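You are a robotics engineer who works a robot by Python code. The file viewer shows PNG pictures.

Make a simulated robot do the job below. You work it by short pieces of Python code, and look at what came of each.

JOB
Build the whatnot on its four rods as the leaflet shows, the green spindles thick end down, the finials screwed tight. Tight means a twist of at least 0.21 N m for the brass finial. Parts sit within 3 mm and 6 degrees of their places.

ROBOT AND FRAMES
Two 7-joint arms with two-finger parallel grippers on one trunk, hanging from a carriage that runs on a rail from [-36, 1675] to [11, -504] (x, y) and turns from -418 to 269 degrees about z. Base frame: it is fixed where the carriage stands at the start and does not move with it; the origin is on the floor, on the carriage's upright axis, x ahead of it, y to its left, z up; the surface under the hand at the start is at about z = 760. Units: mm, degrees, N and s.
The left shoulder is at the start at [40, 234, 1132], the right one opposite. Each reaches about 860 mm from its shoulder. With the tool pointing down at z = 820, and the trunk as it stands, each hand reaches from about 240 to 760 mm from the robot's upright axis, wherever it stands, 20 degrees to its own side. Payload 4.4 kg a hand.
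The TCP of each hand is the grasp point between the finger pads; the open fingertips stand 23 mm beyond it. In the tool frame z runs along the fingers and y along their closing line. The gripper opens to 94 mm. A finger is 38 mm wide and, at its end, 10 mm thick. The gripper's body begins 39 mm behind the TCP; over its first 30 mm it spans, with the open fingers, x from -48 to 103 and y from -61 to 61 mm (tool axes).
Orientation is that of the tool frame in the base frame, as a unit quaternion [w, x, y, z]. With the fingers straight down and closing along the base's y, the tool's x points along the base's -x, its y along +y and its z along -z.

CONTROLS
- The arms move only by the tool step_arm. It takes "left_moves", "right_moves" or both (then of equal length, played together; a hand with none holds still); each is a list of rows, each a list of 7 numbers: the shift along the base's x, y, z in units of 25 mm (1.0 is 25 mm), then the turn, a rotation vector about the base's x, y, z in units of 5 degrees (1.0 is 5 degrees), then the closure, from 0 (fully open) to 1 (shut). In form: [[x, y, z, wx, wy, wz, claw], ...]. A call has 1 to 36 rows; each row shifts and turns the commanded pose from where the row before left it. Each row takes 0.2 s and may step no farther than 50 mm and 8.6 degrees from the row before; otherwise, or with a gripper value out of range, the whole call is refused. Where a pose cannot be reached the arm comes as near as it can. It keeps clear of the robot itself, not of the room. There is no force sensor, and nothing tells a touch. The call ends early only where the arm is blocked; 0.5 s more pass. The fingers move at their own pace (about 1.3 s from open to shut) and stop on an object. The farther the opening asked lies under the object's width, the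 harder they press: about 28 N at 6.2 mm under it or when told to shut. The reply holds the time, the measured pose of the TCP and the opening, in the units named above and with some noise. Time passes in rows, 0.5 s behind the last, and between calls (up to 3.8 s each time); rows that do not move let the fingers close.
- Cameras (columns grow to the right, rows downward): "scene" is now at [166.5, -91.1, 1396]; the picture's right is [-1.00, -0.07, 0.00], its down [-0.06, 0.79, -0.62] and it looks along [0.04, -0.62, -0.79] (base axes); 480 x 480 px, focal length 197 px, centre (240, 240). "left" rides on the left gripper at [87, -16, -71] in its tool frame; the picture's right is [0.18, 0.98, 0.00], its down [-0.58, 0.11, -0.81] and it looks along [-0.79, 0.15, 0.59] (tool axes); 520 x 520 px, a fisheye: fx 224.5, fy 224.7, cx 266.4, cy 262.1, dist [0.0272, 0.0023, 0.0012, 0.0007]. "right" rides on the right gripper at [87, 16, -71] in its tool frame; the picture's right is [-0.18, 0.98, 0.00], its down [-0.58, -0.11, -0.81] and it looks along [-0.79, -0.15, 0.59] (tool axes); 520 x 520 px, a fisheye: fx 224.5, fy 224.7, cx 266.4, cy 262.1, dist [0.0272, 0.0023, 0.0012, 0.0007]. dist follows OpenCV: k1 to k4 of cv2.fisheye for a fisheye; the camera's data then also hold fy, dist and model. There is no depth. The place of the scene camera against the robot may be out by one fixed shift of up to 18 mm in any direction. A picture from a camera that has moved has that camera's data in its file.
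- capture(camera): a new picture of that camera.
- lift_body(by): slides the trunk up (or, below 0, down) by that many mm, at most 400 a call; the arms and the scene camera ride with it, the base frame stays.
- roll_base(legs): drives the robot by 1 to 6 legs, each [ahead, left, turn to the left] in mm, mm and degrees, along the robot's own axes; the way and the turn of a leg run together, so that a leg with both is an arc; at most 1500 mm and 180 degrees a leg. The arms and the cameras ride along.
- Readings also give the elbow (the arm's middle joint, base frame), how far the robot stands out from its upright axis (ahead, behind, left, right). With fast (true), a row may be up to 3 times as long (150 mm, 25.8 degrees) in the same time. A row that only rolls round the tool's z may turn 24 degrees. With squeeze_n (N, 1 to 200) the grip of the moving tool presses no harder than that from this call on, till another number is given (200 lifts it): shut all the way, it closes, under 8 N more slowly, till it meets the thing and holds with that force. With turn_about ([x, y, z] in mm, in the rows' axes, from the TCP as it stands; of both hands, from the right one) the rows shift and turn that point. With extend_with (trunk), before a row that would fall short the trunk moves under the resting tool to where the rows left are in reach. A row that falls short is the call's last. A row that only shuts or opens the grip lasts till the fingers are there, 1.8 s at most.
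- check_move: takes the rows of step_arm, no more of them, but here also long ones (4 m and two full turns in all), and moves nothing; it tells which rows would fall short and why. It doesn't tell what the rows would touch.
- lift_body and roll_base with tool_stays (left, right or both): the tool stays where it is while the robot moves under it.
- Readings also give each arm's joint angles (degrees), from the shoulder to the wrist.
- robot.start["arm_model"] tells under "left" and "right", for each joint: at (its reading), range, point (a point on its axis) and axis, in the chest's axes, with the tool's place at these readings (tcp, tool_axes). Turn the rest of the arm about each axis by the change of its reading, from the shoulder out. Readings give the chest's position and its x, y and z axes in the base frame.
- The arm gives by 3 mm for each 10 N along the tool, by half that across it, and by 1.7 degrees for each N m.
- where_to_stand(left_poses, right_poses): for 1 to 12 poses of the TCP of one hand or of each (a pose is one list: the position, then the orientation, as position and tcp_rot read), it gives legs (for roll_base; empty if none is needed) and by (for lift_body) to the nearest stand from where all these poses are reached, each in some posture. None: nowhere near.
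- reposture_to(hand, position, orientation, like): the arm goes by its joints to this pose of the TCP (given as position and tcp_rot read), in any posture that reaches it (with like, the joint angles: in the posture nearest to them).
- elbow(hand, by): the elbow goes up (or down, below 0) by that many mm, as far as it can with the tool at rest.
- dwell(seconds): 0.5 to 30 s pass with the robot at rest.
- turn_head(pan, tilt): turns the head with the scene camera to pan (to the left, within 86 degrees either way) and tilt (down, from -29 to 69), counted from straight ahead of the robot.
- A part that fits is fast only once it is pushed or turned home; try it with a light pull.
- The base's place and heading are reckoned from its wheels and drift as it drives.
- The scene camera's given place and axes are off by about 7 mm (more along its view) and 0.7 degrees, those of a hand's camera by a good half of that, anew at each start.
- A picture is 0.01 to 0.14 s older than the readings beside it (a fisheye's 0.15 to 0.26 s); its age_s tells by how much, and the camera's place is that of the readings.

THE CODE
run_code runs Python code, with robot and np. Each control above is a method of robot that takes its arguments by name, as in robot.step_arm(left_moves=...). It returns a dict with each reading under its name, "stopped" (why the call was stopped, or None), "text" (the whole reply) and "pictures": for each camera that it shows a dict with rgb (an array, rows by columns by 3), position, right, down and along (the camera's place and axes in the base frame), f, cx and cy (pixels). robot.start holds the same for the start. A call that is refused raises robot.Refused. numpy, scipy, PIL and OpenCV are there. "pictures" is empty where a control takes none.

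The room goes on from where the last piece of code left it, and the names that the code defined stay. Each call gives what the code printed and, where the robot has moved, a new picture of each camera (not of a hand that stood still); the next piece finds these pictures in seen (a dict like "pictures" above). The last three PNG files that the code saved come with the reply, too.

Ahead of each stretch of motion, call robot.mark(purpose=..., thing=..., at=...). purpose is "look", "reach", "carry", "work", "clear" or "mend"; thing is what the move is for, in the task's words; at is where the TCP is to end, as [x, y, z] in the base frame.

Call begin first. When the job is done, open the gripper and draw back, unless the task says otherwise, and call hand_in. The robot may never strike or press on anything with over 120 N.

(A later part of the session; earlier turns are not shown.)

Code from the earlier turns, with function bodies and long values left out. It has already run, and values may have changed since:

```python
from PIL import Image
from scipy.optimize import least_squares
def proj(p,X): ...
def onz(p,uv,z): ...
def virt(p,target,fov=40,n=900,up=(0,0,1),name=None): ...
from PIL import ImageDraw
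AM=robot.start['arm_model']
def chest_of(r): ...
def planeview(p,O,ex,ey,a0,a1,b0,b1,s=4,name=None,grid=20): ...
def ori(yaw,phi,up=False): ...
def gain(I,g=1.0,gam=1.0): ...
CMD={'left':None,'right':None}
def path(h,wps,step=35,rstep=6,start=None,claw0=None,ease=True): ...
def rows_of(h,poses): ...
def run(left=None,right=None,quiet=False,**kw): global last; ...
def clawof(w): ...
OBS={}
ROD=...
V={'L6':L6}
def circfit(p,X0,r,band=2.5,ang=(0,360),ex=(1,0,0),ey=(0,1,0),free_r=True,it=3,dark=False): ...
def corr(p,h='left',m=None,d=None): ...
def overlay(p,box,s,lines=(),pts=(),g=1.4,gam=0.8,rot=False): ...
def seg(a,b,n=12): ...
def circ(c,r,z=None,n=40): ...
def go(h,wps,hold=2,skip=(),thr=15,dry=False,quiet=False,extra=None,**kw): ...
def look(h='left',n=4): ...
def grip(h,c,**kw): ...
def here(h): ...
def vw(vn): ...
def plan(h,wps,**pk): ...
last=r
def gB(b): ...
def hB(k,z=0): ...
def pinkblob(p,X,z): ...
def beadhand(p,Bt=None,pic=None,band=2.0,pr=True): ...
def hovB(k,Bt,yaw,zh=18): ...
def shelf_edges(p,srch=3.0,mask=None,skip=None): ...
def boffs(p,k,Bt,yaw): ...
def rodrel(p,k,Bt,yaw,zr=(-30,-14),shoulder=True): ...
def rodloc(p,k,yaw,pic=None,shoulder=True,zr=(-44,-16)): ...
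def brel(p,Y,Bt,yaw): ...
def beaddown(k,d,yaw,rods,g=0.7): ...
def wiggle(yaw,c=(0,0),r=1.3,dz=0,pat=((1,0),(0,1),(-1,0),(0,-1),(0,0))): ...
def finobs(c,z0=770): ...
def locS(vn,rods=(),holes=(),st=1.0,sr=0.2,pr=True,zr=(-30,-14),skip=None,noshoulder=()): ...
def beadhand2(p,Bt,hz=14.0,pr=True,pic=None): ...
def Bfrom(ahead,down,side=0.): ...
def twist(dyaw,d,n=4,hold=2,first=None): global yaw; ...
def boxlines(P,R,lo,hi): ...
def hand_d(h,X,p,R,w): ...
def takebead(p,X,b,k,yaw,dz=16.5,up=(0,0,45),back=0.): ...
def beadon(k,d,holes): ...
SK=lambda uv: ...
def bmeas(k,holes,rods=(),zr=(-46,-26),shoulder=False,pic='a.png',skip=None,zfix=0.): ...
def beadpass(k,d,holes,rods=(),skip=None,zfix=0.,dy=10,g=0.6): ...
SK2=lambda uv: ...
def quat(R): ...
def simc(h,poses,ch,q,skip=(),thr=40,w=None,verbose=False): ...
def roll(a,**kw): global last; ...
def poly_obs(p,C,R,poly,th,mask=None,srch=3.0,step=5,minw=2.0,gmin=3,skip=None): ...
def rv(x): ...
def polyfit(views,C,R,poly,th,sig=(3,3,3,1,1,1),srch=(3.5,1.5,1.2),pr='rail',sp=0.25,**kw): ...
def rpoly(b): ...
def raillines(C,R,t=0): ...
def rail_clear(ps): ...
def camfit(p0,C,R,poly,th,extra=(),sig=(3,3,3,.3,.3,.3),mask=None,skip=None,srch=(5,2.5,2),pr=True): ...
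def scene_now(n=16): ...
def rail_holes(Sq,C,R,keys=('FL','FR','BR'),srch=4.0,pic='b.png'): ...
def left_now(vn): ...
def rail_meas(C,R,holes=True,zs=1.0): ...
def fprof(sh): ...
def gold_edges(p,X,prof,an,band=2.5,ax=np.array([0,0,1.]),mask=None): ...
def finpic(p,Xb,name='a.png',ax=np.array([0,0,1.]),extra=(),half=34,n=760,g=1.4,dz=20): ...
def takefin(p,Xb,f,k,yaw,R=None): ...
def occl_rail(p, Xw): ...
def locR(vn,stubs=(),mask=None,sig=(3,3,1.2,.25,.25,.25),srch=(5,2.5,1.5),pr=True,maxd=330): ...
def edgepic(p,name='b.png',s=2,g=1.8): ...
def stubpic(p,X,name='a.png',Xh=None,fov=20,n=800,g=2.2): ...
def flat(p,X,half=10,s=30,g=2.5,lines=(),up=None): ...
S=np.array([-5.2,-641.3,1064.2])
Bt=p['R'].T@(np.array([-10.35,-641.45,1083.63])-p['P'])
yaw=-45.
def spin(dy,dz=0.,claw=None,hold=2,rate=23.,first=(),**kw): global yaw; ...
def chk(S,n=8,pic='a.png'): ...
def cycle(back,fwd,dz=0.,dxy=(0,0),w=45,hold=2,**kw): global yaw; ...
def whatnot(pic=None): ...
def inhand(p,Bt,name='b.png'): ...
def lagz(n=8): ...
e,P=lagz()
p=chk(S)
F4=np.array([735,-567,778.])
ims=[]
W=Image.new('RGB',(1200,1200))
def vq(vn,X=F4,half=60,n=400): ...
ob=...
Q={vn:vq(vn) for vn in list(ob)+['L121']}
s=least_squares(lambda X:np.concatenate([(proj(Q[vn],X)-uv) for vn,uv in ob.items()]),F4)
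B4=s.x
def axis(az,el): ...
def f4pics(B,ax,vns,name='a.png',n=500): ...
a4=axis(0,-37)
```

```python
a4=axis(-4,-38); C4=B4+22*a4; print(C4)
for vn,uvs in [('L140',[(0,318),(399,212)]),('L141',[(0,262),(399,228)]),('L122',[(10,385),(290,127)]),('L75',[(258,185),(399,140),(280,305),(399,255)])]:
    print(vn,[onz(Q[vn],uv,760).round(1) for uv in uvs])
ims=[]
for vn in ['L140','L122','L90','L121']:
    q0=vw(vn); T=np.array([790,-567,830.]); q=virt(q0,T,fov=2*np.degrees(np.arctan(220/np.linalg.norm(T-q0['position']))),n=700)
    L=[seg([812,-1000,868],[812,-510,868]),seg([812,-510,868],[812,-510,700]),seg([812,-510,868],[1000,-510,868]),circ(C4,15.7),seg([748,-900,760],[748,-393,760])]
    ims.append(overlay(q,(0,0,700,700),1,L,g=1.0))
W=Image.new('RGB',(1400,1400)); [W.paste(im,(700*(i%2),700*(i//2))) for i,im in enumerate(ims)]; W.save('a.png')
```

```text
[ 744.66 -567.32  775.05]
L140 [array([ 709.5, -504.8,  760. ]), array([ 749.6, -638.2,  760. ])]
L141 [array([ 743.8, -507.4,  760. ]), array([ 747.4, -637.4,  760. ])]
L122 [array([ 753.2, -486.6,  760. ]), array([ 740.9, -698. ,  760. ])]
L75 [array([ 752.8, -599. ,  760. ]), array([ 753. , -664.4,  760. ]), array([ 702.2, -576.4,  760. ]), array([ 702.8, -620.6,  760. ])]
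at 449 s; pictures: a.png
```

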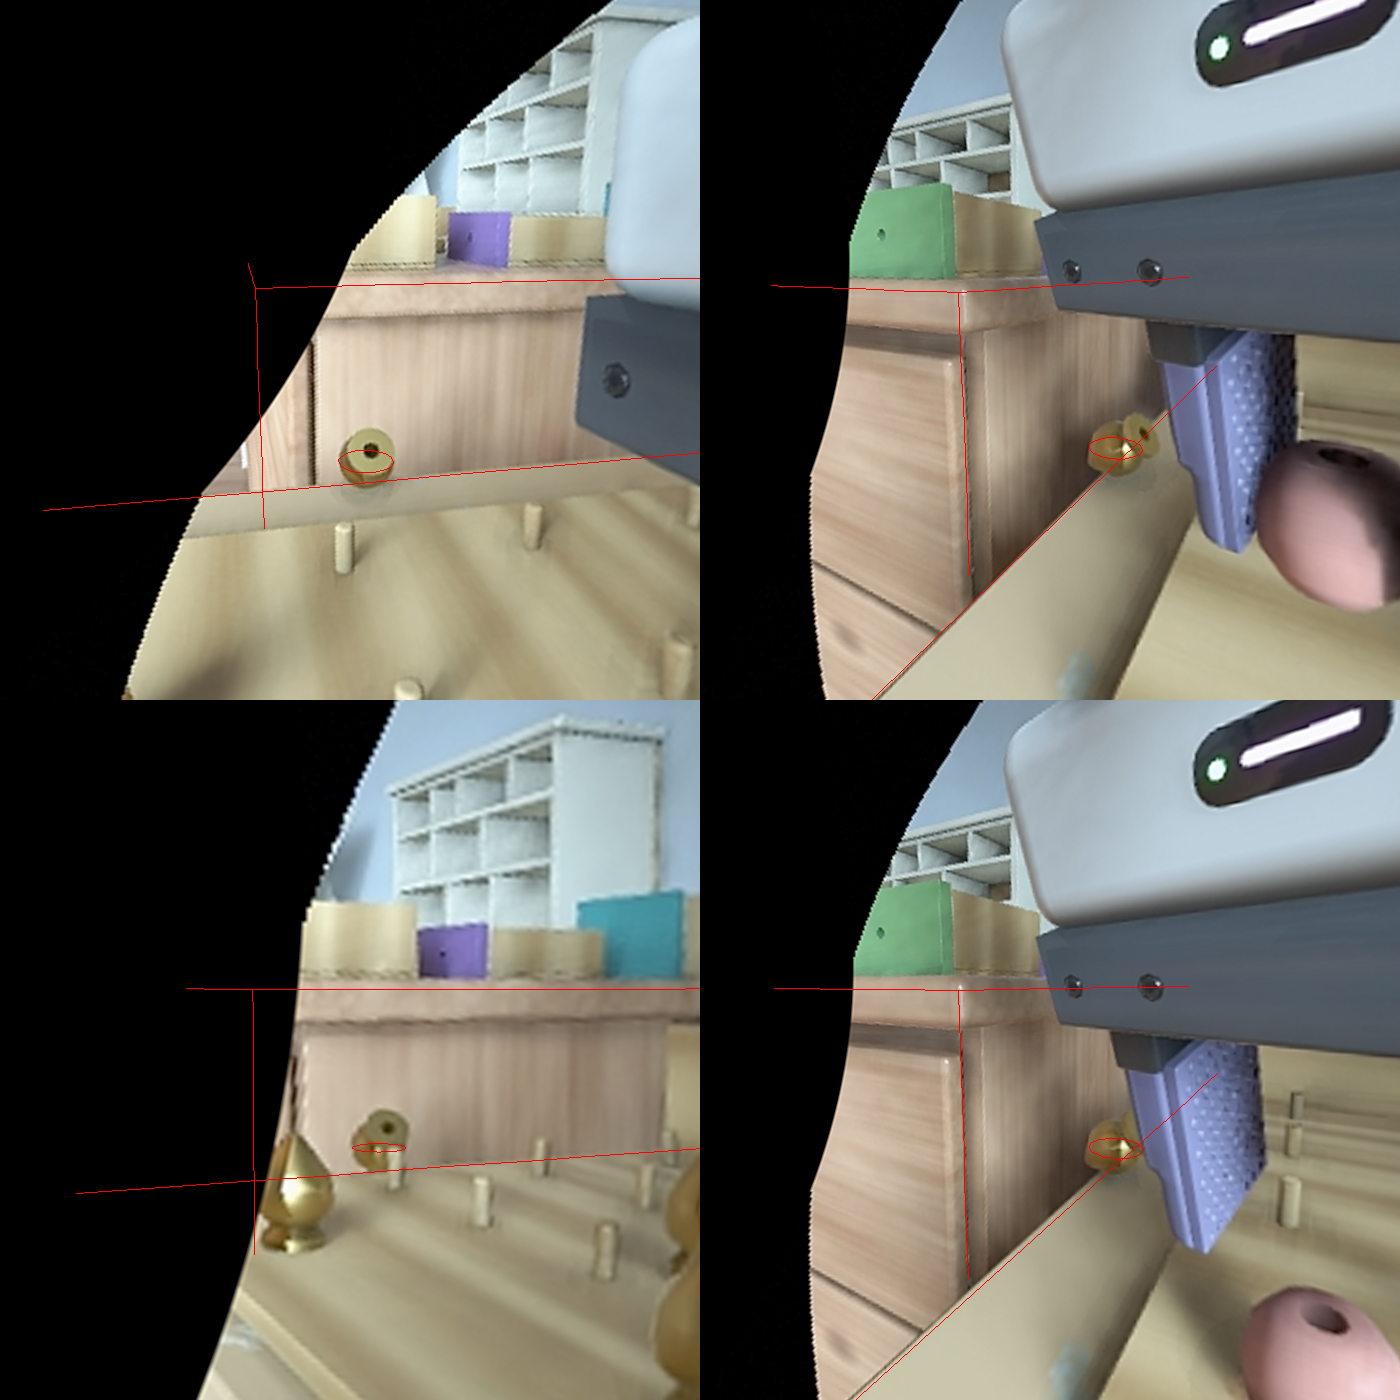

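```python
print(AM['left']['range'], 'yaw',yaw)
def sorpts(B,ax):
    e1=np.cross(ax,[0.3,1,0.01]); e1/=np.linalg.norm(e1); e2=np.cross(ax,e1); an=np.linspace(0,2*np.pi,16,endpoint=False)
    return np.vstack([B+z*ax+r*(np.cos(an)[:,None]*e1+np.sin(an)[:,None]*e2) for z,r in[(0,13),(4,13),(15,14),(22,15.7),(29,13),(36,8),(43.5,2.8)]])
OBS['f4']=sorpts(B4,a4); OBS['finBR']=sorpts(np.r_[ROD['BR'][:2],1052.7],np.array([0,0,1.]))
OBS['slab']=np.array([[812,y,z] for y in np.arange(-800,-505,10) for z in(853,864,876)],float)
yaw0=yaw; h0=here('left'); c50=clawof(50)
Rw=lambda y,ph=90:ori(y,ph)
wA=[(h0+[0,0,50],Rw(yaw0-20),c50,25),((90,-670,1142),Rw(yaw0-75),None),((220,-690,1142),Rw(yaw0-135),None),((370,-675,1130),Rw(yaw0-200),None),((590,-610,1010),Rw(-70),None),((715,-573,900),Rw(-86),None),((742,-567.3,838),Rw(-86),None,25)]
ps=plan('left',wA,step=45,rstep=18)
ch=chest_of(last); q=simc('left',ps,ch,np.array(last['left_joint angles']),skip=('finBR','rodBR','bBR'),verbose=True,w=50)
def P_(C,R,s): return C-R[:,2]*s
X2=np.array([490,-585,785.5])
def seq(q,pts,ch,**kw):
    ps=path('left',[(p,R,c50) for p,R in pts[1:]],start=pts[0],claw0=c50,step=25); return simc('left',ps,ch,q,**kw)
R1=Rw(-86); 
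q=seq(q,[(ps[-1][0],R1),(P_(C4,R1,12),R1)],ch,skip=('f4',),w=50)
q=seq(q,[(P_(C4,R1,12),R1),(C4+[-10,0,60],R1),(X2+[20,0,50],R1),(P_(X2,R1,12),R1)],ch,skip=('f4',),w=31)
q=seq(q,[(P_(X2,Rw(-86,ph),s),Rw(-86,ph)) for ph,s in[(90,12),(105,11),(120,10),(135,9),(148,8)]],ch,skip=('f4',),w=45)
qT=q.copy()
```

```text
[[-66.0, 170.0], [-23.0, 147.0], [-147.0, 147.0], [2.0, 144.0], [-164.0, 164.0], [-115.0, 115.0], [-172.0, 172.0]] yaw 211.0
0 [  -1.89 -642.17 1094.  ] [ 94.  17. -90. 124.  94. -89. -98.] [ 318. -712. 1261.] 0.0
1 [  -1.89 -642.17 1118.25] [ 96.  17. -88. 124.  97. -90. -89.] [ 318. -710. 1277.] 0.0
2 [  10.76 -646.09 1133.36] [ 98.  19. -87. 124. 100. -90. -77.] [ 332. -705. 1288.] 0.0
3 [  39.59 -655.02 1136.77] [ 99.  24. -88. 126. 101. -90. -63.] [ 364. -695. 1293.] 0.0
4 [  68.42 -663.96 1140.18] [100.  29. -88. 127. 101. -90. -50.] [ 395. -682. 1297.] 0.0
5 [  99.87 -671.99 1142.6 ] [101.  35. -89. 129. 102. -90. -37.] [ 427. -665. 1299.] 0.0
6 [ 137.71 -677.81 1142.6 ] [102.  41. -91. 130. 102. -90. -25.] [ 463. -641. 1299.] 0.0
7 [ 175.55 -683.63 1142.6 ] [103.  48. -92. 131. 102. -90. -13.] [ 495. -614. 1297.] 0.0
8 [ 213.4  -689.45 1142.6 ] [104.  54. -93. 130. 102. -91.  -2.] [ 523. -586. 1293.] 0.0
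9 [ 253.34 -686.86 1139.84] [105.  61. -95. 131. 101. -92.  10.] [ 550. -551. 1287.] 0.0
10 [ 293.65 -682.83 1136.62] [106.  67. -96. 131. 100. -93.  21.] [ 573. -514. 1278.] 0.0
11 [ 333.96 -678.79 1133.4 ] [106.  74. -97. 131.  99. -94.  31.] [ 591. -478. 1269.] 0.0
12 [ 373.84 -673.84 1127.91] [107.  80. -98. 129.  98. -95.  41.] [ 603. -443. 1258.] 0.0
13 [ 410.94 -662.88 1107.67] [105.  86. -99. 129.  95. -94.  48.] [ 611. -406. 1245.] 0.0
14 [ 448.05 -651.92 1087.43] [ 104.   91. -101.  127.   92.  -93.   55.] [ 616. -372. 1234.] 0.0
15 [ 485.15 -640.95 1067.19] [ 102.   96. -102.  124.   89.  -91.   61.] [ 616. -342. 1226.] 0.0
16 [ 522.26 -629.99 1046.95] [ 101.  100. -104.  121.   87.  -88.   67.] [ 615. -317. 1221.] 0.0
17 [ 559.36 -619.03 1026.71] [ 100.  102. -106.  117.   85.  -85.   74.] [ 613. -298. 1217.] 0.0
18 [ 595.43 -608.37 1004.86] [  99.  104. -108.  112.   84.  -82.   79.] [ 611. -285. 1215.] 0.0
19 [ 627.42 -598.9   976.7 ] [  98.  105. -111.  106.   84.  -77.   78.] [ 611. -281. 1214.] 0.0
20 [ 659.42 -589.43  948.54] [  97.  104. -115.  100.   85.  -72.   76.] [ 611. -283. 1213.] 0.0
21 [ 691.42 -579.95  920.38] [  96.  103. -119.   92.   87.  -67.   74.] [ 612. -291. 1213.] 0.0
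22 [ 716.77 -572.69  894.01] [  95.  101. -124.   86.   91.  -61.   71.] [ 614. -305. 1212.] 0.0
23 [ 726.42 -570.66  871.84] [  95.   98. -129.   82.   95.  -56.   69.] [ 615. -320. 1212.] 0.0
24 [ 736.07 -568.62  849.68] [  94.   95. -134.   77.  100.  -51.   65.] [ 616. -340. 1212.] 0.0
25 [ 740.9 -567.6  838.6] [  93.   93. -136.   75.  104.  -48.   63.] [ 616. -352. 1212.] 0.0
rows 26 ik err 0.0 q end [  93.   93. -136.   75.  104.  -48.   63.] min [  93.   17. -136.   75.   84.  -95.  -98.] max [107. 105. -87. 131. 104. -48.  79.] elbow [ 616. -352. 1212.] close: [((18.0, 0), ('finger', 'railT')), ((25.1, 25), ('finger', 'f4')), ((26.2, 25), ('box', 'slab')), ((32.0, 25), ('box', 'drawers'))]
rows 4 ik err 0.0 q end [  83.   83. -143.   66.  124.  -36.   53.] min [  83.   83. -143.   66.  107.  -46.   53.] max [  92.   91. -138.   73.  124.  -36.   62.] elbow [ 610. -409. 1201.] close: [((4.1, 3), ('finger', 'table')), ((17.3, 3), ('box', 'drawers')), ((17.3, 3), ('box', 'slab')), ((29.4, 3), ('flange', 'drawers')), ((29.4, 3), ('flange', 'slab')), ((32.7, 2), ('finger', 'tray')), ((34.9, 3), ('wrist', 'drawers')), ((37.0, 3), ('body', 'drawers')), ((37.0, 3), ('body', 'slab'))]
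rows 14 ik err 0.0 q end [  90.   83. -143.  113.   63.  -43.  128.] min [  87.   83. -144.   69.   63.  -51.   56.] max [  97.   97. -137.  115.  118.  -39.  128.] elbow [ 610. -411. 1209.] close: [((4.5, 13), ('finger', 'tray')), ((9.3, 12), ('finger', 'pegs')), ((14.5, 13), ('finger', 'table')), ((19.8, 0), ('box', 'drawers')), ((19.8, 0), ('box', 'slab')), ((31.8, 0), ('flange', 'drawers')), ((31.9, 0), ('flange', 'slab')), ((39.5, 0), ('body', 'drawers')), ((39.5, 0), ('body', 'slab')), ((39.7, 0), ('wrist', 'drawers'))]
rows 11 ik err 0.0 q end [  48.   77. -107.   77.  163.  -66.   35.] min [  48.   77. -143.   77.   68.  -66.   35.] max [  90.   85. -107.  111.  163.  -35.  123.] elbow [ 599. -424. 1152.] close: [((-4.7, 10), ('finger', 'tray')), ((-0.9, 9), ('box', 'pegs')), ((1.5, 10), ('finger', 'table')), ((2.7, 0), ('finger', 'pegs')), ((4.5, 10), ('body', 'pegs')), ((7.2, 10), ('box', 'tray')), ((17.1, 10), ('box', 'table')), ((17.5, 10), ('body', 'tray')), ((27.5, 10), ('body', 'table')), ((27.5, 10), ('flange', 'pegs')), ((30.4, 10), ('flange', 'tray')), ((37.9, 10), ('flange', 'table')), ((37.9, 10), ('wrist', 'pegs'))]
at 449 s; pictures: none, as the robot has not moved
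```

```python
q0=corr(V['L141'],'left'); O=q0['P']+q0['R'][:,1]*25.3
I=planeview(q0,O,q0['R'][:,0],-q0['R'][:,2],-30,30,-35,45,10,grid=10); gain(I,1.2).save('a.png')
```

```text
at 449 s; pictures: a.png
```

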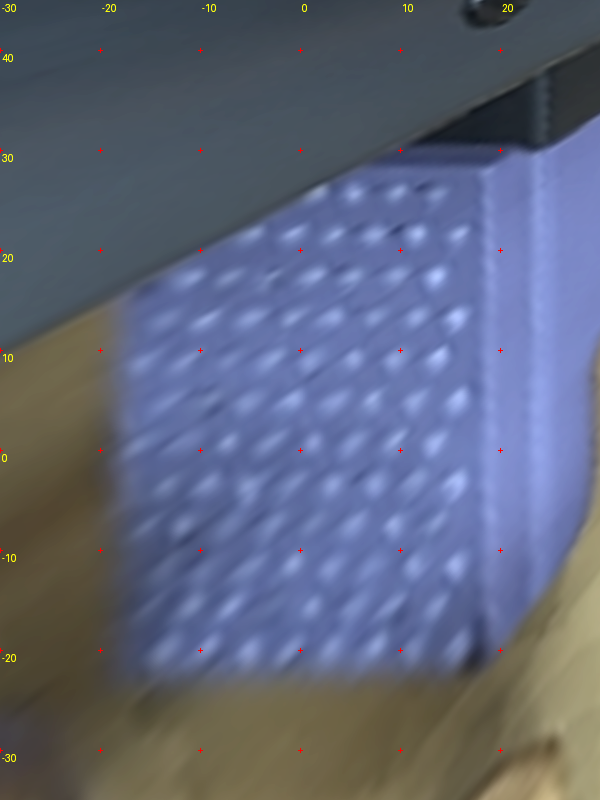

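```python
def PB(C,R,u,s): return C-R@np.array([u,0,s])
OBS['table']=np.vstack([OBS['table'],[[749,y,760] for y in np.arange(-800,-393,8)]])
for X2,y2 in [((520,-585,785.3),-88),((435,-585,785.3),-88),((520,-585,785.3),-105)]:
    X2=np.array(X2); print(X2,y2); R2=Rw(y2)
    q=seq(np.array([83,83,-143,66,124,-36,53.]),[(P_(C4,R1,12),R1),(C4+[-10,0,60],R1),(X2+[20,0,50],R2),(P_(X2,R2,12),R2)],ch,skip=('f4','drawers','slab','table'),w=31,thr=15)
    q=seq(q,[(PB(X2,Rw(y2,ph),u,s),Rw(y2,ph)) for ph,u,s in[(90,0,12),(105,-5,14.5),(120,-8,15.5),(135,-8,15.5),(150,-8,15)]],ch,skip=('f4','table'),w=45,thr=25)
    qT=q.copy()
    for back,psi in[(225,60),(300,30)]:
        ch2=(ch[0]+[0,back,0],)+tuple(ch[1:]); T=np.r_[ROD['FL'][:2],1052.7+28]
        Rp=Rw(y2,150); a=PB(X2,Rp,-8,15)
        q=seq(qT,[(a,Rp),(a+[0,0,60],Rw(y2,140)),(np.array([520,-585,950.]),Rw(-50,100))],ch,skip=('f4','table','tray','pegs'),w=31,thr=25)
        q=seq(q,[(np.array([520,-585+back,950.]),Rw(-50,100)),(np.array([450,-430,1080.]),Rw(psi/2,55)),(PB(T+[10,10,25],Rw(psi,22),-8,15),Rw(psi,22)),(PB(T,Rw(psi,22),-8,15),Rw(psi,22))],ch2,skip=('f4','table'),w=31,thr=25)
        q=seq(q,[(PB(T,Rw(psi,22),-8,15),Rw(psi,22)),(T+[0,0,12],Rw(psi/2,60)),(T+[0,0,7],Rw(-30,90))],ch2,skip=('f4','table'),w=50,thr=25)
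```

```text
[ 520.  -585.   785.3] -88
rows 13 ik err 0.0 q end [  91.   85. -142.  109.   68.  -42.  122.] min [  87.   85. -144.   69.   68.  -51.   56.] max [  97.   96. -136.  110.  118.  -39.  122.] elbow [ 612. -396. 1210.] close: [((4.3, 12), ('finger', 'tray'))]
rows 12 ik err 0.0 q end [ 38.  78. -95.  71. 163. -73.  35.] min [  38.   78. -142.   71.   72.  -73.   35.] max [ 91.  87. -95. 108. 163. -37. 117.] elbow [ 600. -413. 1147.] close: [((1.8, 9), ('finger', 'tray')), ((4.6, 11), ('body', 'pegs')), ((7.1, 11), ('finger', 'pegs')), ((15.2, 11), ('box', 'tray')), ((19.2, 11), ('box', 'pegs'))]
rows 13 ik err 0.0 q end [ 52. 100. -80. 118.  93. -67.  66.] min [ 40.  80. -95.  75.  93. -70.  37.] max [ 52. 100. -80. 118. 161. -62.  66.] elbow [ 615. -322. 1260.] close: []
rows 25 ik err 0.0 q end [ 66.  84. -83. 130. 124. -16. -50.] min [ 53.  84. -83. 119.  84. -66. -50.] max [ 68. 108. -74. 134. 125. -16.  65.] elbow [ 610. -186. 1210.] close: [((-0.1, 24), ('finger', 'railT')), ((9.7, 24), ('finger', 'bFL')), ((10.1, 24), ('finger', 'rodFL'))]
rows 21 ik err 0.0 q end [ 88.  57. -85. 124.  91. -93.  97.] min [ 69.  57. -88. 124.  69. -93. -36.] max [ 88.  84. -85. 137. 111. -17.  97.] elbow [ 538. -350. 1230.] close: [((2.0, 0), ('finger', 'railT')), ((13.6, 0), ('finger', 'bFL')), ((17.9, 13), ('finger', 'rodFL'))]
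rows 13 ik err 0.0 q end [ 52. 100. -80. 118.  93. -67.  66.] min [ 40.  80. -95.  75.  93. -70.  37.] max [ 52. 100. -80. 118. 161. -62.  66.] elbow [ 615. -322. 1260.] close: []
rows 23 ik err 0.0 q end [ 55.  74. -69. 132.  22. -32.  59.] min [ 53.  74. -79. 119.  22. -67.  22.] max [ 63. 100. -68. 134.  91. -32.  65.] elbow [ 592. -161. 1167.] close: [((0.3, 22), ('finger', 'railT')), ((9.7, 22), ('finger', 'bFL')), ((10.0, 22), ('finger', 'rodFL'))]
rows 17 ik err 0.0 q end [  79.   50.  -73.  108.   86. -101.   88.] min [  57.   50.  -73.  108.   27. -101.   49.] max [ 79.  73. -70. 132.  86. -36.  88.] elbow [ 505. -309. 1192.] close: [((5.7, 0), ('finger', 'railT')), ((13.6, 0), ('finger', 'bFL')), ((18.5, 10), ('finger', 'rodFL'))]
[ 435.  -585.   785.3] -88
rows 16 ik err 0.0 q end [  87.   77. -142.  119.   55.  -44.  145.] min [  87.   77. -144.   69.   55.  -51.   56.] max [  97.   97. -136.  121.  118.  -39.  145.] elbow [ 601. -446. 1204.] close: [((4.3, 15), ('finger', 'tray'))]
rows 12 ik err 0.0 q end [  43.   79. -100.   87.  162.  -58.   39.] min [  43.   78. -143.   87.   59.  -58.   39.] max [  89.   82. -100.  118.  162.  -31.  141.] elbow [ 602. -413. 1155.] close: [((2.1, 8), ('finger', 'tray')), ((4.5, 11), ('body', 'pegs')), ((7.4, 11), ('finger', 'pegs')), ((15.0, 11), ('box', 'tray')), ((20.0, 11), ('box', 'pegs'))]
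rows 13 ik err 0.0 q end [ 59. 100. -86. 118.  92. -68.  66.] min [  45.   81. -100.   91.   92.  -68.   42.] max [ 59. 100. -86. 118. 159. -51.  68.] elbow [ 615. -319. 1254.] close: []
rows 25 ik err 0.0 q end [ 71.  84. -89. 130. 125. -16. -51.] min [ 60.  84. -89. 119.  84. -68. -51.] max [ 74. 107. -79. 134. 126. -16.  65.] elbow [ 610. -187. 1213.] close: [((-0.1, 24), ('finger', 'railT')), ((9.7, 24), ('finger', 'bFL')), ((10.1, 24), ('finger', 'rodFL'))]
rows 21 ik err 0.0 q end [ 94.  57. -92. 124.  92. -90.  97.] min [ 75.  57. -95. 124.  69. -90. -37.] max [ 94.  84. -91. 137. 113. -16.  97.] elbow [ 538. -349. 1248.] close: [((2.0, 0), ('finger', 'railT')), ((13.6, 0), ('finger', 'bFL')), ((17.9, 13), ('finger', 'rodFL'))]
rows 13 ik err 0.0 q end [ 59. 100. -86. 118.  92. -68.  66.] min [  45.   81. -100.   91.   92.  -68.   42.] max [ 59. 100. -86. 118. 159. -51.  68.] elbow [ 615. -319. 1254.] close: []
rows 23 ik err 0.0 q end [ 60.  74. -75. 132.  20. -32.  62.] min [ 60.  74. -85. 119.  20. -68.  22.] max [ 69. 100. -75. 134.  91. -32.  65.] elbow [ 592. -164. 1177.] close: [((0.3, 22), ('finger', 'railT')), ((9.7, 22), ('finger', 'bFL')), ((10.0, 22), ('finger', 'rodFL'))]
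rows 17 ik err 0.0 q end [ 84.  50. -79. 108.  88. -97.  88.] min [ 63.  50. -80. 108.  25. -97.  51.] max [ 84.  74. -77. 132.  88. -35.  88.] elbow [ 508. -308. 1211.] close: [((5.7, 0), ('finger', 'railT')), ((13.6, 0), ('finger', 'bFL')), ((18.5, 10), ('finger', 'rodFL'))]
[ 520.  -585.   785.3] -105
rows 13 ik err 0.0 q end [  91.   85. -143.  109.   68.  -42.  139.] min [  87.   85. -144.   69.   68.  -51.   56.] max [  97.   96. -136.  110.  118.  -39.  139.] elbow [ 612. -396. 1210.] close: [((4.3, 12), ('finger', 'tray'))]
rows 12 ik err 0.0 q end [-15.  77. -34.  77. 161. -63.  45.] min [ -16.   77. -143.   77.   71.  -63.   45.] max [ 91.  89. -34. 108. 161. -32. 135.] elbow [ 602. -347. 1133.] close: [((1.7, 10), ('finger', 'tray')), ((3.9, 11), ('body', 'pegs')), ((9.8, 11), ('finger', 'pegs')), ((12.8, 11), ('box', 'pegs')), ((14.7, 11), ('box', 'tray'))]
rows 15 ik err 0.0 q end [ 37. 101. -67. 118.  94. -63.  66.] min [-37.  81. -86.  81.  94. -63.  45.] max [ 37. 101. -15. 118. 163. -51.  66.] elbow [ 614. -331. 1276.] close: []
rows 25 ik err 0.0 q end [ 54.  84. -70. 130. 121. -17. -48.] min [ 37.  84. -70. 119.  85. -63. -48.] max [ 55. 110. -63. 134. 122. -17.  65.] elbow [ 610. -184. 1202.] close: [((-0.1, 24), ('finger', 'railT')), ((9.7, 24), ('finger', 'bFL')), ((10.1, 24), ('finger', 'rodFL'))]
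rows 21 ik err 0.0 q end [  78.   56.  -73.  124.   89. -100.   97.] min [  57.   56.  -75.  124.   69. -100.  -34.] max [ 78.  84. -72. 137. 109. -18.  97.] elbow [ 534. -351. 1196.] close: [((2.0, 0), ('finger', 'railT')), ((13.6, 0), ('finger', 'bFL')), ((17.9, 13), ('finger', 'rodFL'))]
rows 15 ik err 0.0 q end [ 37. 101. -67. 118.  94. -63.  66.] min [-37.  81. -86.  81.  94. -63.  45.] max [ 37. 101. -15. 118. 163. -51.  66.] elbow [ 614. -331. 1276.] close: []
rows 23 ik err 0.0 q end [ 42.  72. -54. 132.  27. -34.  51.] min [ 37.  72. -66. 119.  27. -63.  23.] max [ 47. 101. -54. 134.  93. -34.  65.] elbow [ 588. -155. 1142.] close: [((0.3, 22), ('finger', 'railT')), ((9.7, 22), ('finger', 'bFL')), ((10.0, 22), ('finger', 'rodFL'))]
rows 17 ik err 0.0 q end [  69.   47.  -59.  108.   81. -108.   87.] min [  45.   47.  -60.  108.   31. -108.   45.] max [ 69.  71. -55. 132.  81. -38.  87.] elbow [ 493. -310. 1151.] close: [((5.7, 0), ('finger', 'railT')), ((13.6, 0), ('finger', 'bFL')), ((18.5, 10), ('finger', 'rodFL'))]
at 449 s; pictures: none, as the robot has not moved
```

```python
names=[k for k in OBS if k not in('table','tray','f4')]; XO=np.vstack([OBS[k] for k in names]); XO=XO[(XO[:,0]>250)&(XO[:,2]<1100)]
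res=[]
for y2 in(-88,-75,-60,-45):
    best=[]
    for x in np.arange(400,600,7.):
        for y in np.arange(-660,-460,7.):
            X2=np.array([x,y,785.3]); Xn=XO[np.linalg.norm(XO-X2,axis=1)<230]; m=1e9
            for ph,u,s in[(90,0,12),(120,-8,15.5),(150,-8,15)]:
                R=Rw(y2,ph); m=min(m,min(d.min() for d in hand_d('left',Xn,PB(X2,R,u,s),R,45).values()))
                if m<3: break
            m=min(m,np.linalg.norm((Xn-X2)[:,:2],axis=1).min()-26); best.append((round(m,1),x,y))
    best.sort(reverse=True); print(y2,best[:6])
    for m,x,y in best[:2]:
        X2=np.array([x,y,785.3]); R2=Rw(y2)
        q=seq(np.array([83,83,-143,66,124,-36,53.]),[(P_(C4,R1,12),R1),(C4+[-10,0,60],R1),(X2+[20,0,50],R2),(P_(X2,R2,12),R2)],ch,skip=('f4','drawers','slab','table'),w=31,thr=1)
        q=seq(q,[(PB(X2,Rw(y2,ph),u,s),Rw(y2,ph)) for ph,u,s in[(90,0,12),(105,-5,14.5),(120,-8,15.5),(135,-8,15.5),(150,-8,15)]],ch,skip=('f4','table','tray'),w=45,thr=20)
```

```text
-88 [(np.float64(11.9), np.float64(421.0), np.float64(-478.0)), (np.float64(11.5), np.float64(526.0), np.float64(-534.0)), (np.float64(11.5), np.float64(442.0), np.float64(-632.0)), (np.float64(11.3), np.float64(442.0), np.float64(-625.0)), (np.float64(11.3), np.float64(428.0), np.float64(-464.0)), (np.float64(11.3), np.float64(421.0), np.float64(-471.0))]
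rows 17 ik err 0.0 q end [  80.   87. -146.  130.   35.  -46.  155.] min [  80.   85. -146.   69.   35.  -54.   56.] max [  97.  106. -135.  133.  118.  -39.  155.] elbow [ 614. -376. 1203.] close: []
rows 12 ik err 20.4 q end [  79.   88. -147.  103.  160.  -47.   32.] min [  78.   88. -147.  103.   38.  -47.   32.] max [  82.   95. -143.  129.  160.  -27.  151.] elbow [ 614. -369. 1203.] close: [((11.9, 11), ('body', 'pegs')), ((12.6, 5), ('finger', 'f1')), ((16.9, 11), ('box', 'f3'))]
rows 13 ik err 0.0 q end [  92.   94. -145.  113.   62.  -43.  121.] min [  87.   85. -145.   69.   62.  -52.   56.] max [  97.  102. -135.  115.  118.  -38.  121.] elbow [ 616. -342. 1208.] close: []
rows 12 ik err 0.0 q end [ 16.  82. -76.  75. 161. -72.  32.] min [  16.   82. -147.   75.   67.  -72.   32.] max [ 94.  95. -76. 112. 161. -39. 116.] elbow [ 607. -378. 1157.] close: [((12.4, 11), ('body', 'pegs')), ((14.7, 11), ('finger', 'pegs')), ((15.2, 11), ('box', 'pegs'))]
-75 [(np.float64(11.2), np.float64(442.0), np.float64(-625.0)), (np.float64(10.6), np.float64(526.0), np.float64(-534.0)), (np.float64(10.6), np.float64(442.0), np.float64(-534.0)), (np.float64(10.3), np.float64(428.0), np.float64(-464.0)), (np.float64(10.0), np.float64(442.0), np.float64(-541.0)), (np.float64(9.9), np.float64(428.0), np.float64(-471.0))]
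rows 16 ik err 0.0 q end [  87.   74. -140.  113.   63.  -44.  127.] min [  87.   74. -144.   69.   63.  -50.   56.] max [  97.   95. -137.  115.  118.  -39.  127.] elbow [ 594. -471. 1205.] close: []
rows 12 ik err 0.0 q end [  65.   69. -123.   77.  162.  -69.   35.] min [  65.   69. -140.   77.   67.  -69.   35.] max [  88.   76. -123.  112.  162.  -37.  122.] elbow [ 581. -482. 1153.] close: [((11.2, 5), ('finger', 'pegs')), ((12.1, 11), ('body', 'pegs')), ((13.8, 11), ('box', 'pegs'))]
rows 13 ik err 0.0 q end [  92.   94. -145.  113.   62.  -43.  108.] min [  87.   85. -145.   69.   62.  -51.   56.] max [  97.  102. -135.  115.  118.  -38.  108.] elbow [ 616. -342. 1208.] close: []
rows 12 ik err 0.0 q end [  63.   77. -129.   73.  163.  -75.   23.] min [  63.   77. -147.   73.   67.  -75.   23.] max [  93.   94. -129.  112.  163.  -41.  103.] elbow [ 600. -433. 1168.] close: [((10.6, 5), ('finger', 'pegs')), ((12.5, 11), ('body', 'pegs')), ((13.6, 11), ('box', 'pegs'))]
-60 [(np.float64(10.8), np.float64(533.0), np.float64(-513.0)), (np.float64(10.5), np.float64(449.0), np.float64(-513.0)), (np.float64(10.3), np.float64(442.0), np.float64(-464.0)), (np.float64(10.1), np.float64(449.0), np.float64(-520.0)), (np.float64(9.4), np.float64(435.0), np.float64(-464.0)), (np.float64(9.0), np.float64(449.0), np.float64(-604.0))]
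rows 13 ik err 0.0 q end [  92.   98. -145.  114.   61.  -43.   90.] min [  87.   85. -145.   69.   61.  -51.   56.] max [  97.  105. -135.  116.  118.  -38.   90.] elbow [ 614. -316. 1208.] close: []
rows 12 ik err 0.0 q end [  74.   73. -146.   73.  158.  -78.   15.] min [  74.   73. -147.   73.   67.  -78.   15.] max [  92.   97. -143.  113.  158.  -43.   85.] elbow [ 593. -462. 1175.] close: [((10.8, 11), ('body', 'pegs')), ((11.0, 11), ('box', 'pegs')), ((12.6, 5), ('finger', 'pegs')), ((17.2, 0), ('finger', 'f3'))]
rows 16 ik err 0.0 q end [  84.   88. -144.  124.   46.  -45.  116.] min [  84.   85. -144.   69.   46.  -53.   56.] max [  97.  103. -135.  127.  118.  -39.  116.] elbow [ 614. -376. 1206.] close: []
rows 12 ik err 0.0 q end [  74.   75. -140.   89.  152.  -67.   27.] min [  74.   75. -144.   89.   51.  -67.   27.] max [  87.   89. -140.  124.  152.  -41.  111.] elbow [ 596. -453. 1178.] close: [((10.5, 11), ('body', 'pegs')), ((10.5, 11), ('box', 'pegs')), ((10.6, 11), ('finger', 'pegs'))]
-45 [(np.float64(11.8), np.float64(456.0), np.float64(-597.0)), (np.float64(11.7), np.float64(449.0), np.float64(-604.0)), (np.float64(10.9), np.float64(540.0), np.float64(-597.0)), (np.float64(10.4), np.float64(533.0), np.float64(-513.0)), (np.float64(10.1), np.float64(449.0), np.float64(-520.0)), (np.float64(10.0), np.float64(547.0), np.float64(-590.0))]
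rows 16 ik err 0.0 q end [  88.   78. -141.  115.   60.  -44.   95.] min [  87.   78. -144.   69.   60.  -51.   56.] max [  97.   96. -136.  117.  118.  -38.   95.] elbow [ 603. -441. 1206.] close: []
rows 12 ik err 0.0 q end [  72.   62. -133.   74.  146.  -81.   26.] min [  72.   62. -142.   74.   65.  -81.   26.] max [  90.   78. -133.  114.  146.  -43.   91.] elbow [ 561. -525. 1155.] close: [((11.8, 11), ('body', 'pegs')), ((17.5, 6), ('finger', 'pegs'))]
rows 16 ik err 0.0 q end [  87.   77. -141.  115.   60.  -44.   97.] min [  87.   77. -144.   69.   60.  -51.   56.] max [  97.   96. -137.  117.  118.  -39.   97.] elbow [ 600. -451. 1205.] close: []
rows 12 ik err 0.0 q end [  72.   62. -132.   74.  146.  -81.   27.] min [  72.   62. -142.   74.   65.  -81.   27.] max [  89.   77. -132.  114.  146.  -43.   92.] elbow [ 558. -529. 1153.] close: [((11.7, 11), ('finger', 'pegs')), ((11.8, 11), ('body', 'pegs')), ((16.0, 11), ('box', 'pegs'))]
at 449 s; pictures: none, as the robot has not moved
```

```python
robot.mark(purpose='clear',thing='brass finial',at=(h0+[0,0,50]).tolist())
grip('left',c50,quiet=True)
wA=[(h0+[0,0,50],Rw(yaw0-20),c50,25),((90,-670,1142),Rw(yaw0-75),None),((220,-690,1142),Rw(yaw0-135),None),((370,-675,1130),Rw(yaw0-200),None),((590,-610,1010),Rw(-70),None),((712,-573,900),Rw(-86),None,35),((741,-567.3,838),Rw(-86),None,22)]
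ps=plan('left',wA,step=45,rstep=18); ps=ps+[ps[-1]]*2
print(len(ps),robot.check_move(left_moves=rows_of('left',ps))['text'])
robot.mark(purpose='reach',thing='lying brass finial',at=[744.7,-567.3,787])
r=run(left=ps,fast=True)
p=look(n=8)
finpic(p,B4,'a.png',ax=a4,half=45,g=1.1)
```

```text
29 every row is in reach
left t 455.4 stop None pos [ 737.2 -565.9  835.5] err [-2.7  1.7 -3.1] rot err [-0.24 -0.22 -0.47] w 50.0 q [88.4, 92.6, -133.3, 75.4, 103.9, -46.7, 63.3] elb [615.3, -353.4, 1217.5]
L158 P [ 738.99 -567.73  836.39] P-cmd [-0.91 -0.13 -2.21] rot [-0.17 -0.34 -0.4 ]
at 455 s; pictures: scene, left, a.png
```

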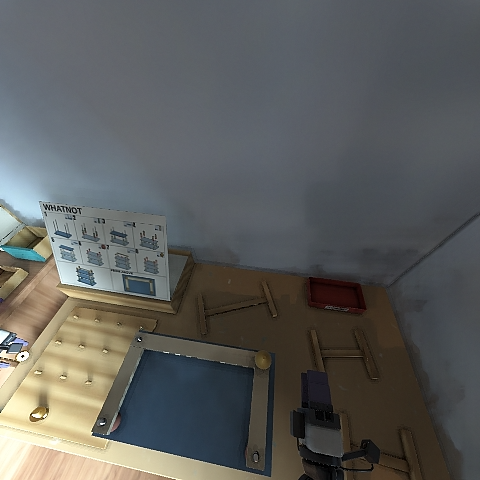

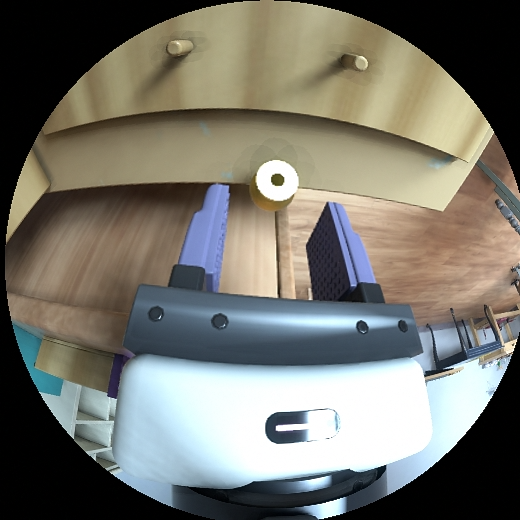

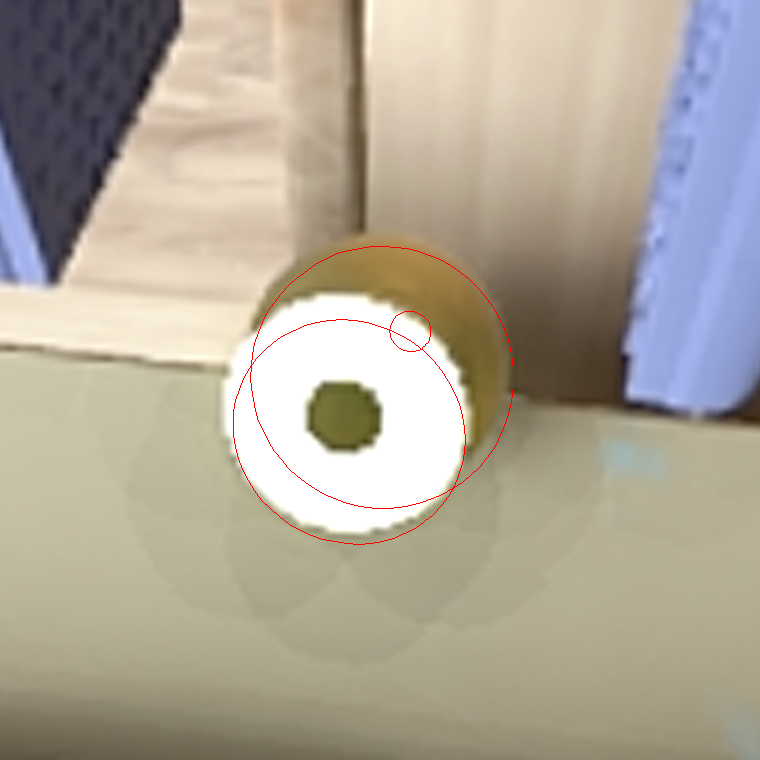

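```python
T=B4+20*a4; qv=virt(p,T,fov=2*np.degrees(np.arctan(45/np.linalg.norm(T-p['position']))),n=760)
# base rim and hole
Xc,rr,e=circfit(p,B4+[1,0.5,1],12.9,band=3,ex=np.cross(a4,[0,1,0])/np.linalg.norm(np.cross(a4,[0,1,0])),ey=np.cross(a4,np.cross(a4,[0,1,0]))/np.linalg.norm(np.cross(a4,[0,1,0]))); print(Xc,rr,e)
for z in (788.6,789.5,790.5): print(onz(qv,(345,416),z))
print(onz(qv,(380,365),775.4+20*0+1.2))
print([onz(qv,uv,760) for uv in[(0,346),(220,366),(520,396),(759,428)]])
B4n=onz(qv,(345,416),789.0); a4n=axis(-4,-38)
finpic(p,B4n,'a.png',ax=a4n,half=45,g=1.1); print(B4n,B4n+22*a4n)
```

```text
[ 728.67 -565.61  789.98] 12.889167521756466 0.14170950249289233
[ 729.57 -565.54  788.6 ]
[ 728.99 -565.65  789.5 ]
[ 728.35 -565.78  790.5 ]
[ 745.02 -566.92  776.6 ]
[array([ 752.07, -513.63,  760.  ]), array([ 753.28, -543.92,  760.  ]), array([ 754.45, -584.24,  760.  ]), array([ 754.08, -615.45,  760.  ])]
[ 729.31 -565.59  789.  ] [ 746.61 -566.8   775.46]
at 455 s; pictures: a.png
```

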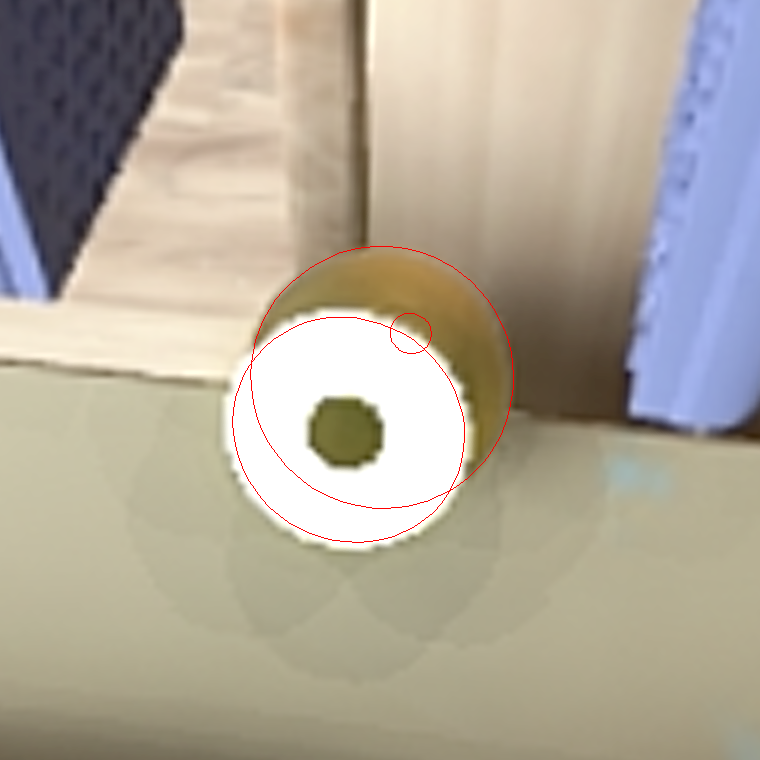

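```python
RF=12.9; B4,a4=B4n,a4n; C4=B4+22*a4
g=C4+[-0.3,0,12.8]; h=here('left'); d=g-p['P']; print(d)
go('left',[(h+[d[0],d[1],d[2]*0.3],None,None,15),(h+d,None,None,14)],hold=2,ease=False)
p1=look(n=8)
finpic(p1,B4,'a.png',ax=a4,half=45,g=1.1); print(p1['R'].T@(C4-p1['P']))
```

```text
[  7.32   0.94 -48.13]
left t 456.8 stop None pos [ 744.4 -565.2  787.6] err [-2.82  1.46 -2.87] rot err [-0.24 -0.22 -0.36] w 50.0 q [73.7, 84.7, -131.7, 67.5, 119.2, -37.3, 54.8] elb [611.5, -396.5, 1198.7]
L159 P [ 745.01 -564.28  788.63] P-cmd [-2.21  2.38 -1.84] rot [-0.18 -0.36 -0.36]
[-1.69 -2.35 13.19]
at 457 s; pictures: scene, left, a.png
```

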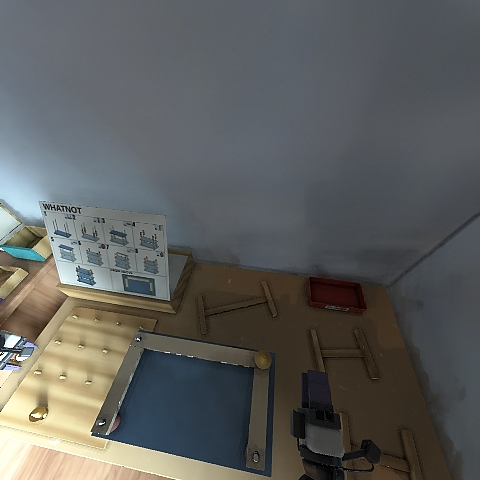

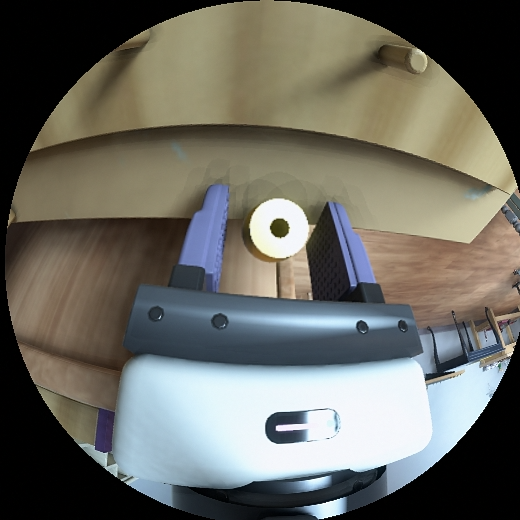

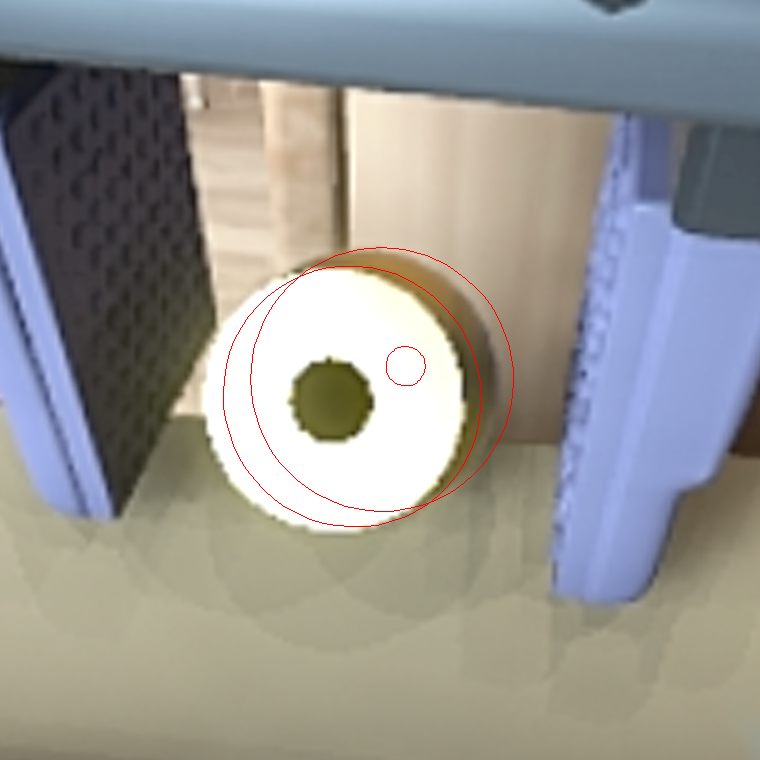

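```python
p0,R0=CMD['left']
r=run(left=[(p0,R0,1.0)]*3)
if r['left_gripper_width']>25:
    robot.mark(purpose='carry',thing='lying brass finial',at=[453,-600,798])
    h=here('left'); r=go('left',[(h+[-6,0,10],None,None,8),(h+[-30,0,24],None,None,14)],hold=2,ease=False)
    p2=look(n=8)
    Bh=p1['R'].T@(B4+[0,2,0]-p1['P']); ah=p1['R'].T@a4
    finpic(p2,p2['P']+p2['R']@Bh,'a.png',ax=p2['R']@ah,half=45,g=1.1); print(Bh,ah,Bh+22*ah)
```

```text
left t 457.9 stop None pos [ 744.2 -565.3  787.5] err [-3.02  1.36 -2.97] rot err [-0.24 -0.22 -0.36] w 30.6 q [73.7, 84.7, -131.7, 67.5, 119.2, -37.3, 54.8] elb [611.5, -396.5, 1198.7]
left t 459.2 stop None pos [ 714.  -564.6  812.5] err [-3.22  2.06 -1.97] rot err [-0.24 -0.22 -0.47] w 30.6 q [78.8, 91.0, -128.2, 78.7, 102.8, -41.7, 67.8] elb [615.5, -360.4, 1211.0]
L160 P [ 716.3  -565.42  813.04] P-cmd [-0.92  1.25 -1.42] rot [-0.18 -0.44 -0.32]
[15.71 -0.5  -0.47] [-0.78  0.01  0.62] [-1.54 -0.36 13.18]
at 459 s; pictures: scene, left, a.png
```

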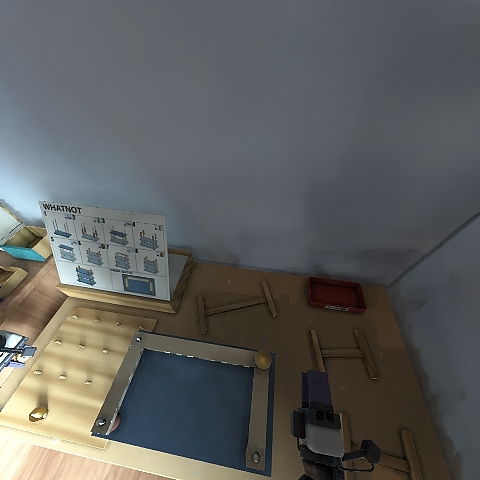

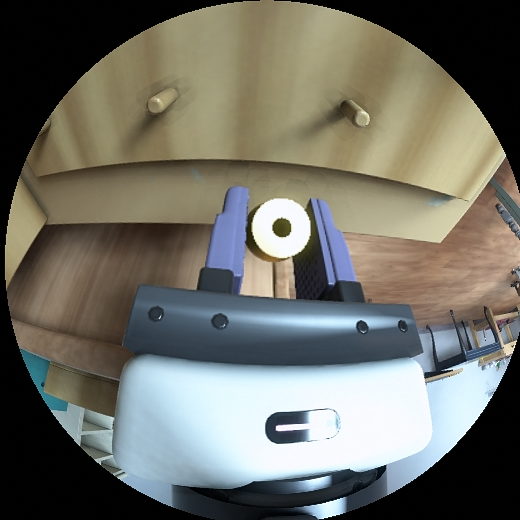

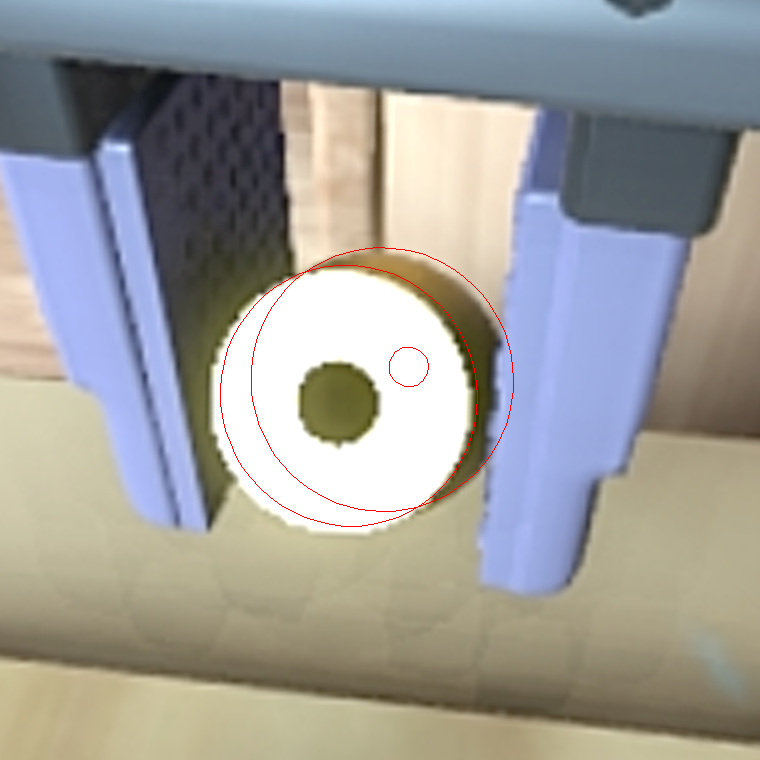

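```python
OBS.pop('f4',None)
Ct=np.array([-1.5,0.3,13.4]); X2=np.array([453,-600,785.5]); y2=-47; R2=Rw(y2)
G=X2-R2@Ct
wps=[((680,-570,842),None,None,25),((560,-590,845),Rw(-62),None),(G+[22,2,44],R2,None),(G+[0,0,24],R2,None,18),(G+[0,0,8],R2,None,14)]
go('left',wps,dry=True,step=40,skip=('table',))
r=go('left',wps,step=40,hold=2)
p=look(n=8)
print(p['P']+p['R']@Ct-X2)
pg=np.unique(OBS['pegs'][:,:2].round(0),axis=0)
I=planeview(p,np.array([0,0,770.]),np.array([1,0,0.]),np.array([0,1,0.]),370,600,-740,-500,4,grid=20); D=ImageDraw.Draw(I)
for x,y in pg: D.ellipse([(x-370)*4-3,(-500-y)*4-3,(x-370)*4+3,(-500-y)*4+3],outline=(0,0,255))
I.save('a.png')
```

```text
rows 15 ik err 0.0 q end [  76.   81. -126.  117.   60.  -49.   95.] elbow [ 606. -422. 1196.] close: [((14.5, 12), ('finger', 'tray')), ((21.0, 11), ('finger', 'pegs'))]
every row is in reach
left t 462.3 stop None pos [ 448.2 -597.   803.6] err [-2.4  2.5 -3.9] rot err [-0.43  0.17 -0.18] w 30.6 q [69.8, 81.0, -119.9, 116.3, 58.7, -48.3, 95.4] elb [605.7, -422.2, 1192.9]
L161 P [ 449.28 -597.89  806.17] P-cmd [-1.32  1.61 -1.33] rot [-0.32  0.08 -0.2 ]
[-2.44  1.23  7.27]
at 462 s; pictures: scene, left, a.png
```

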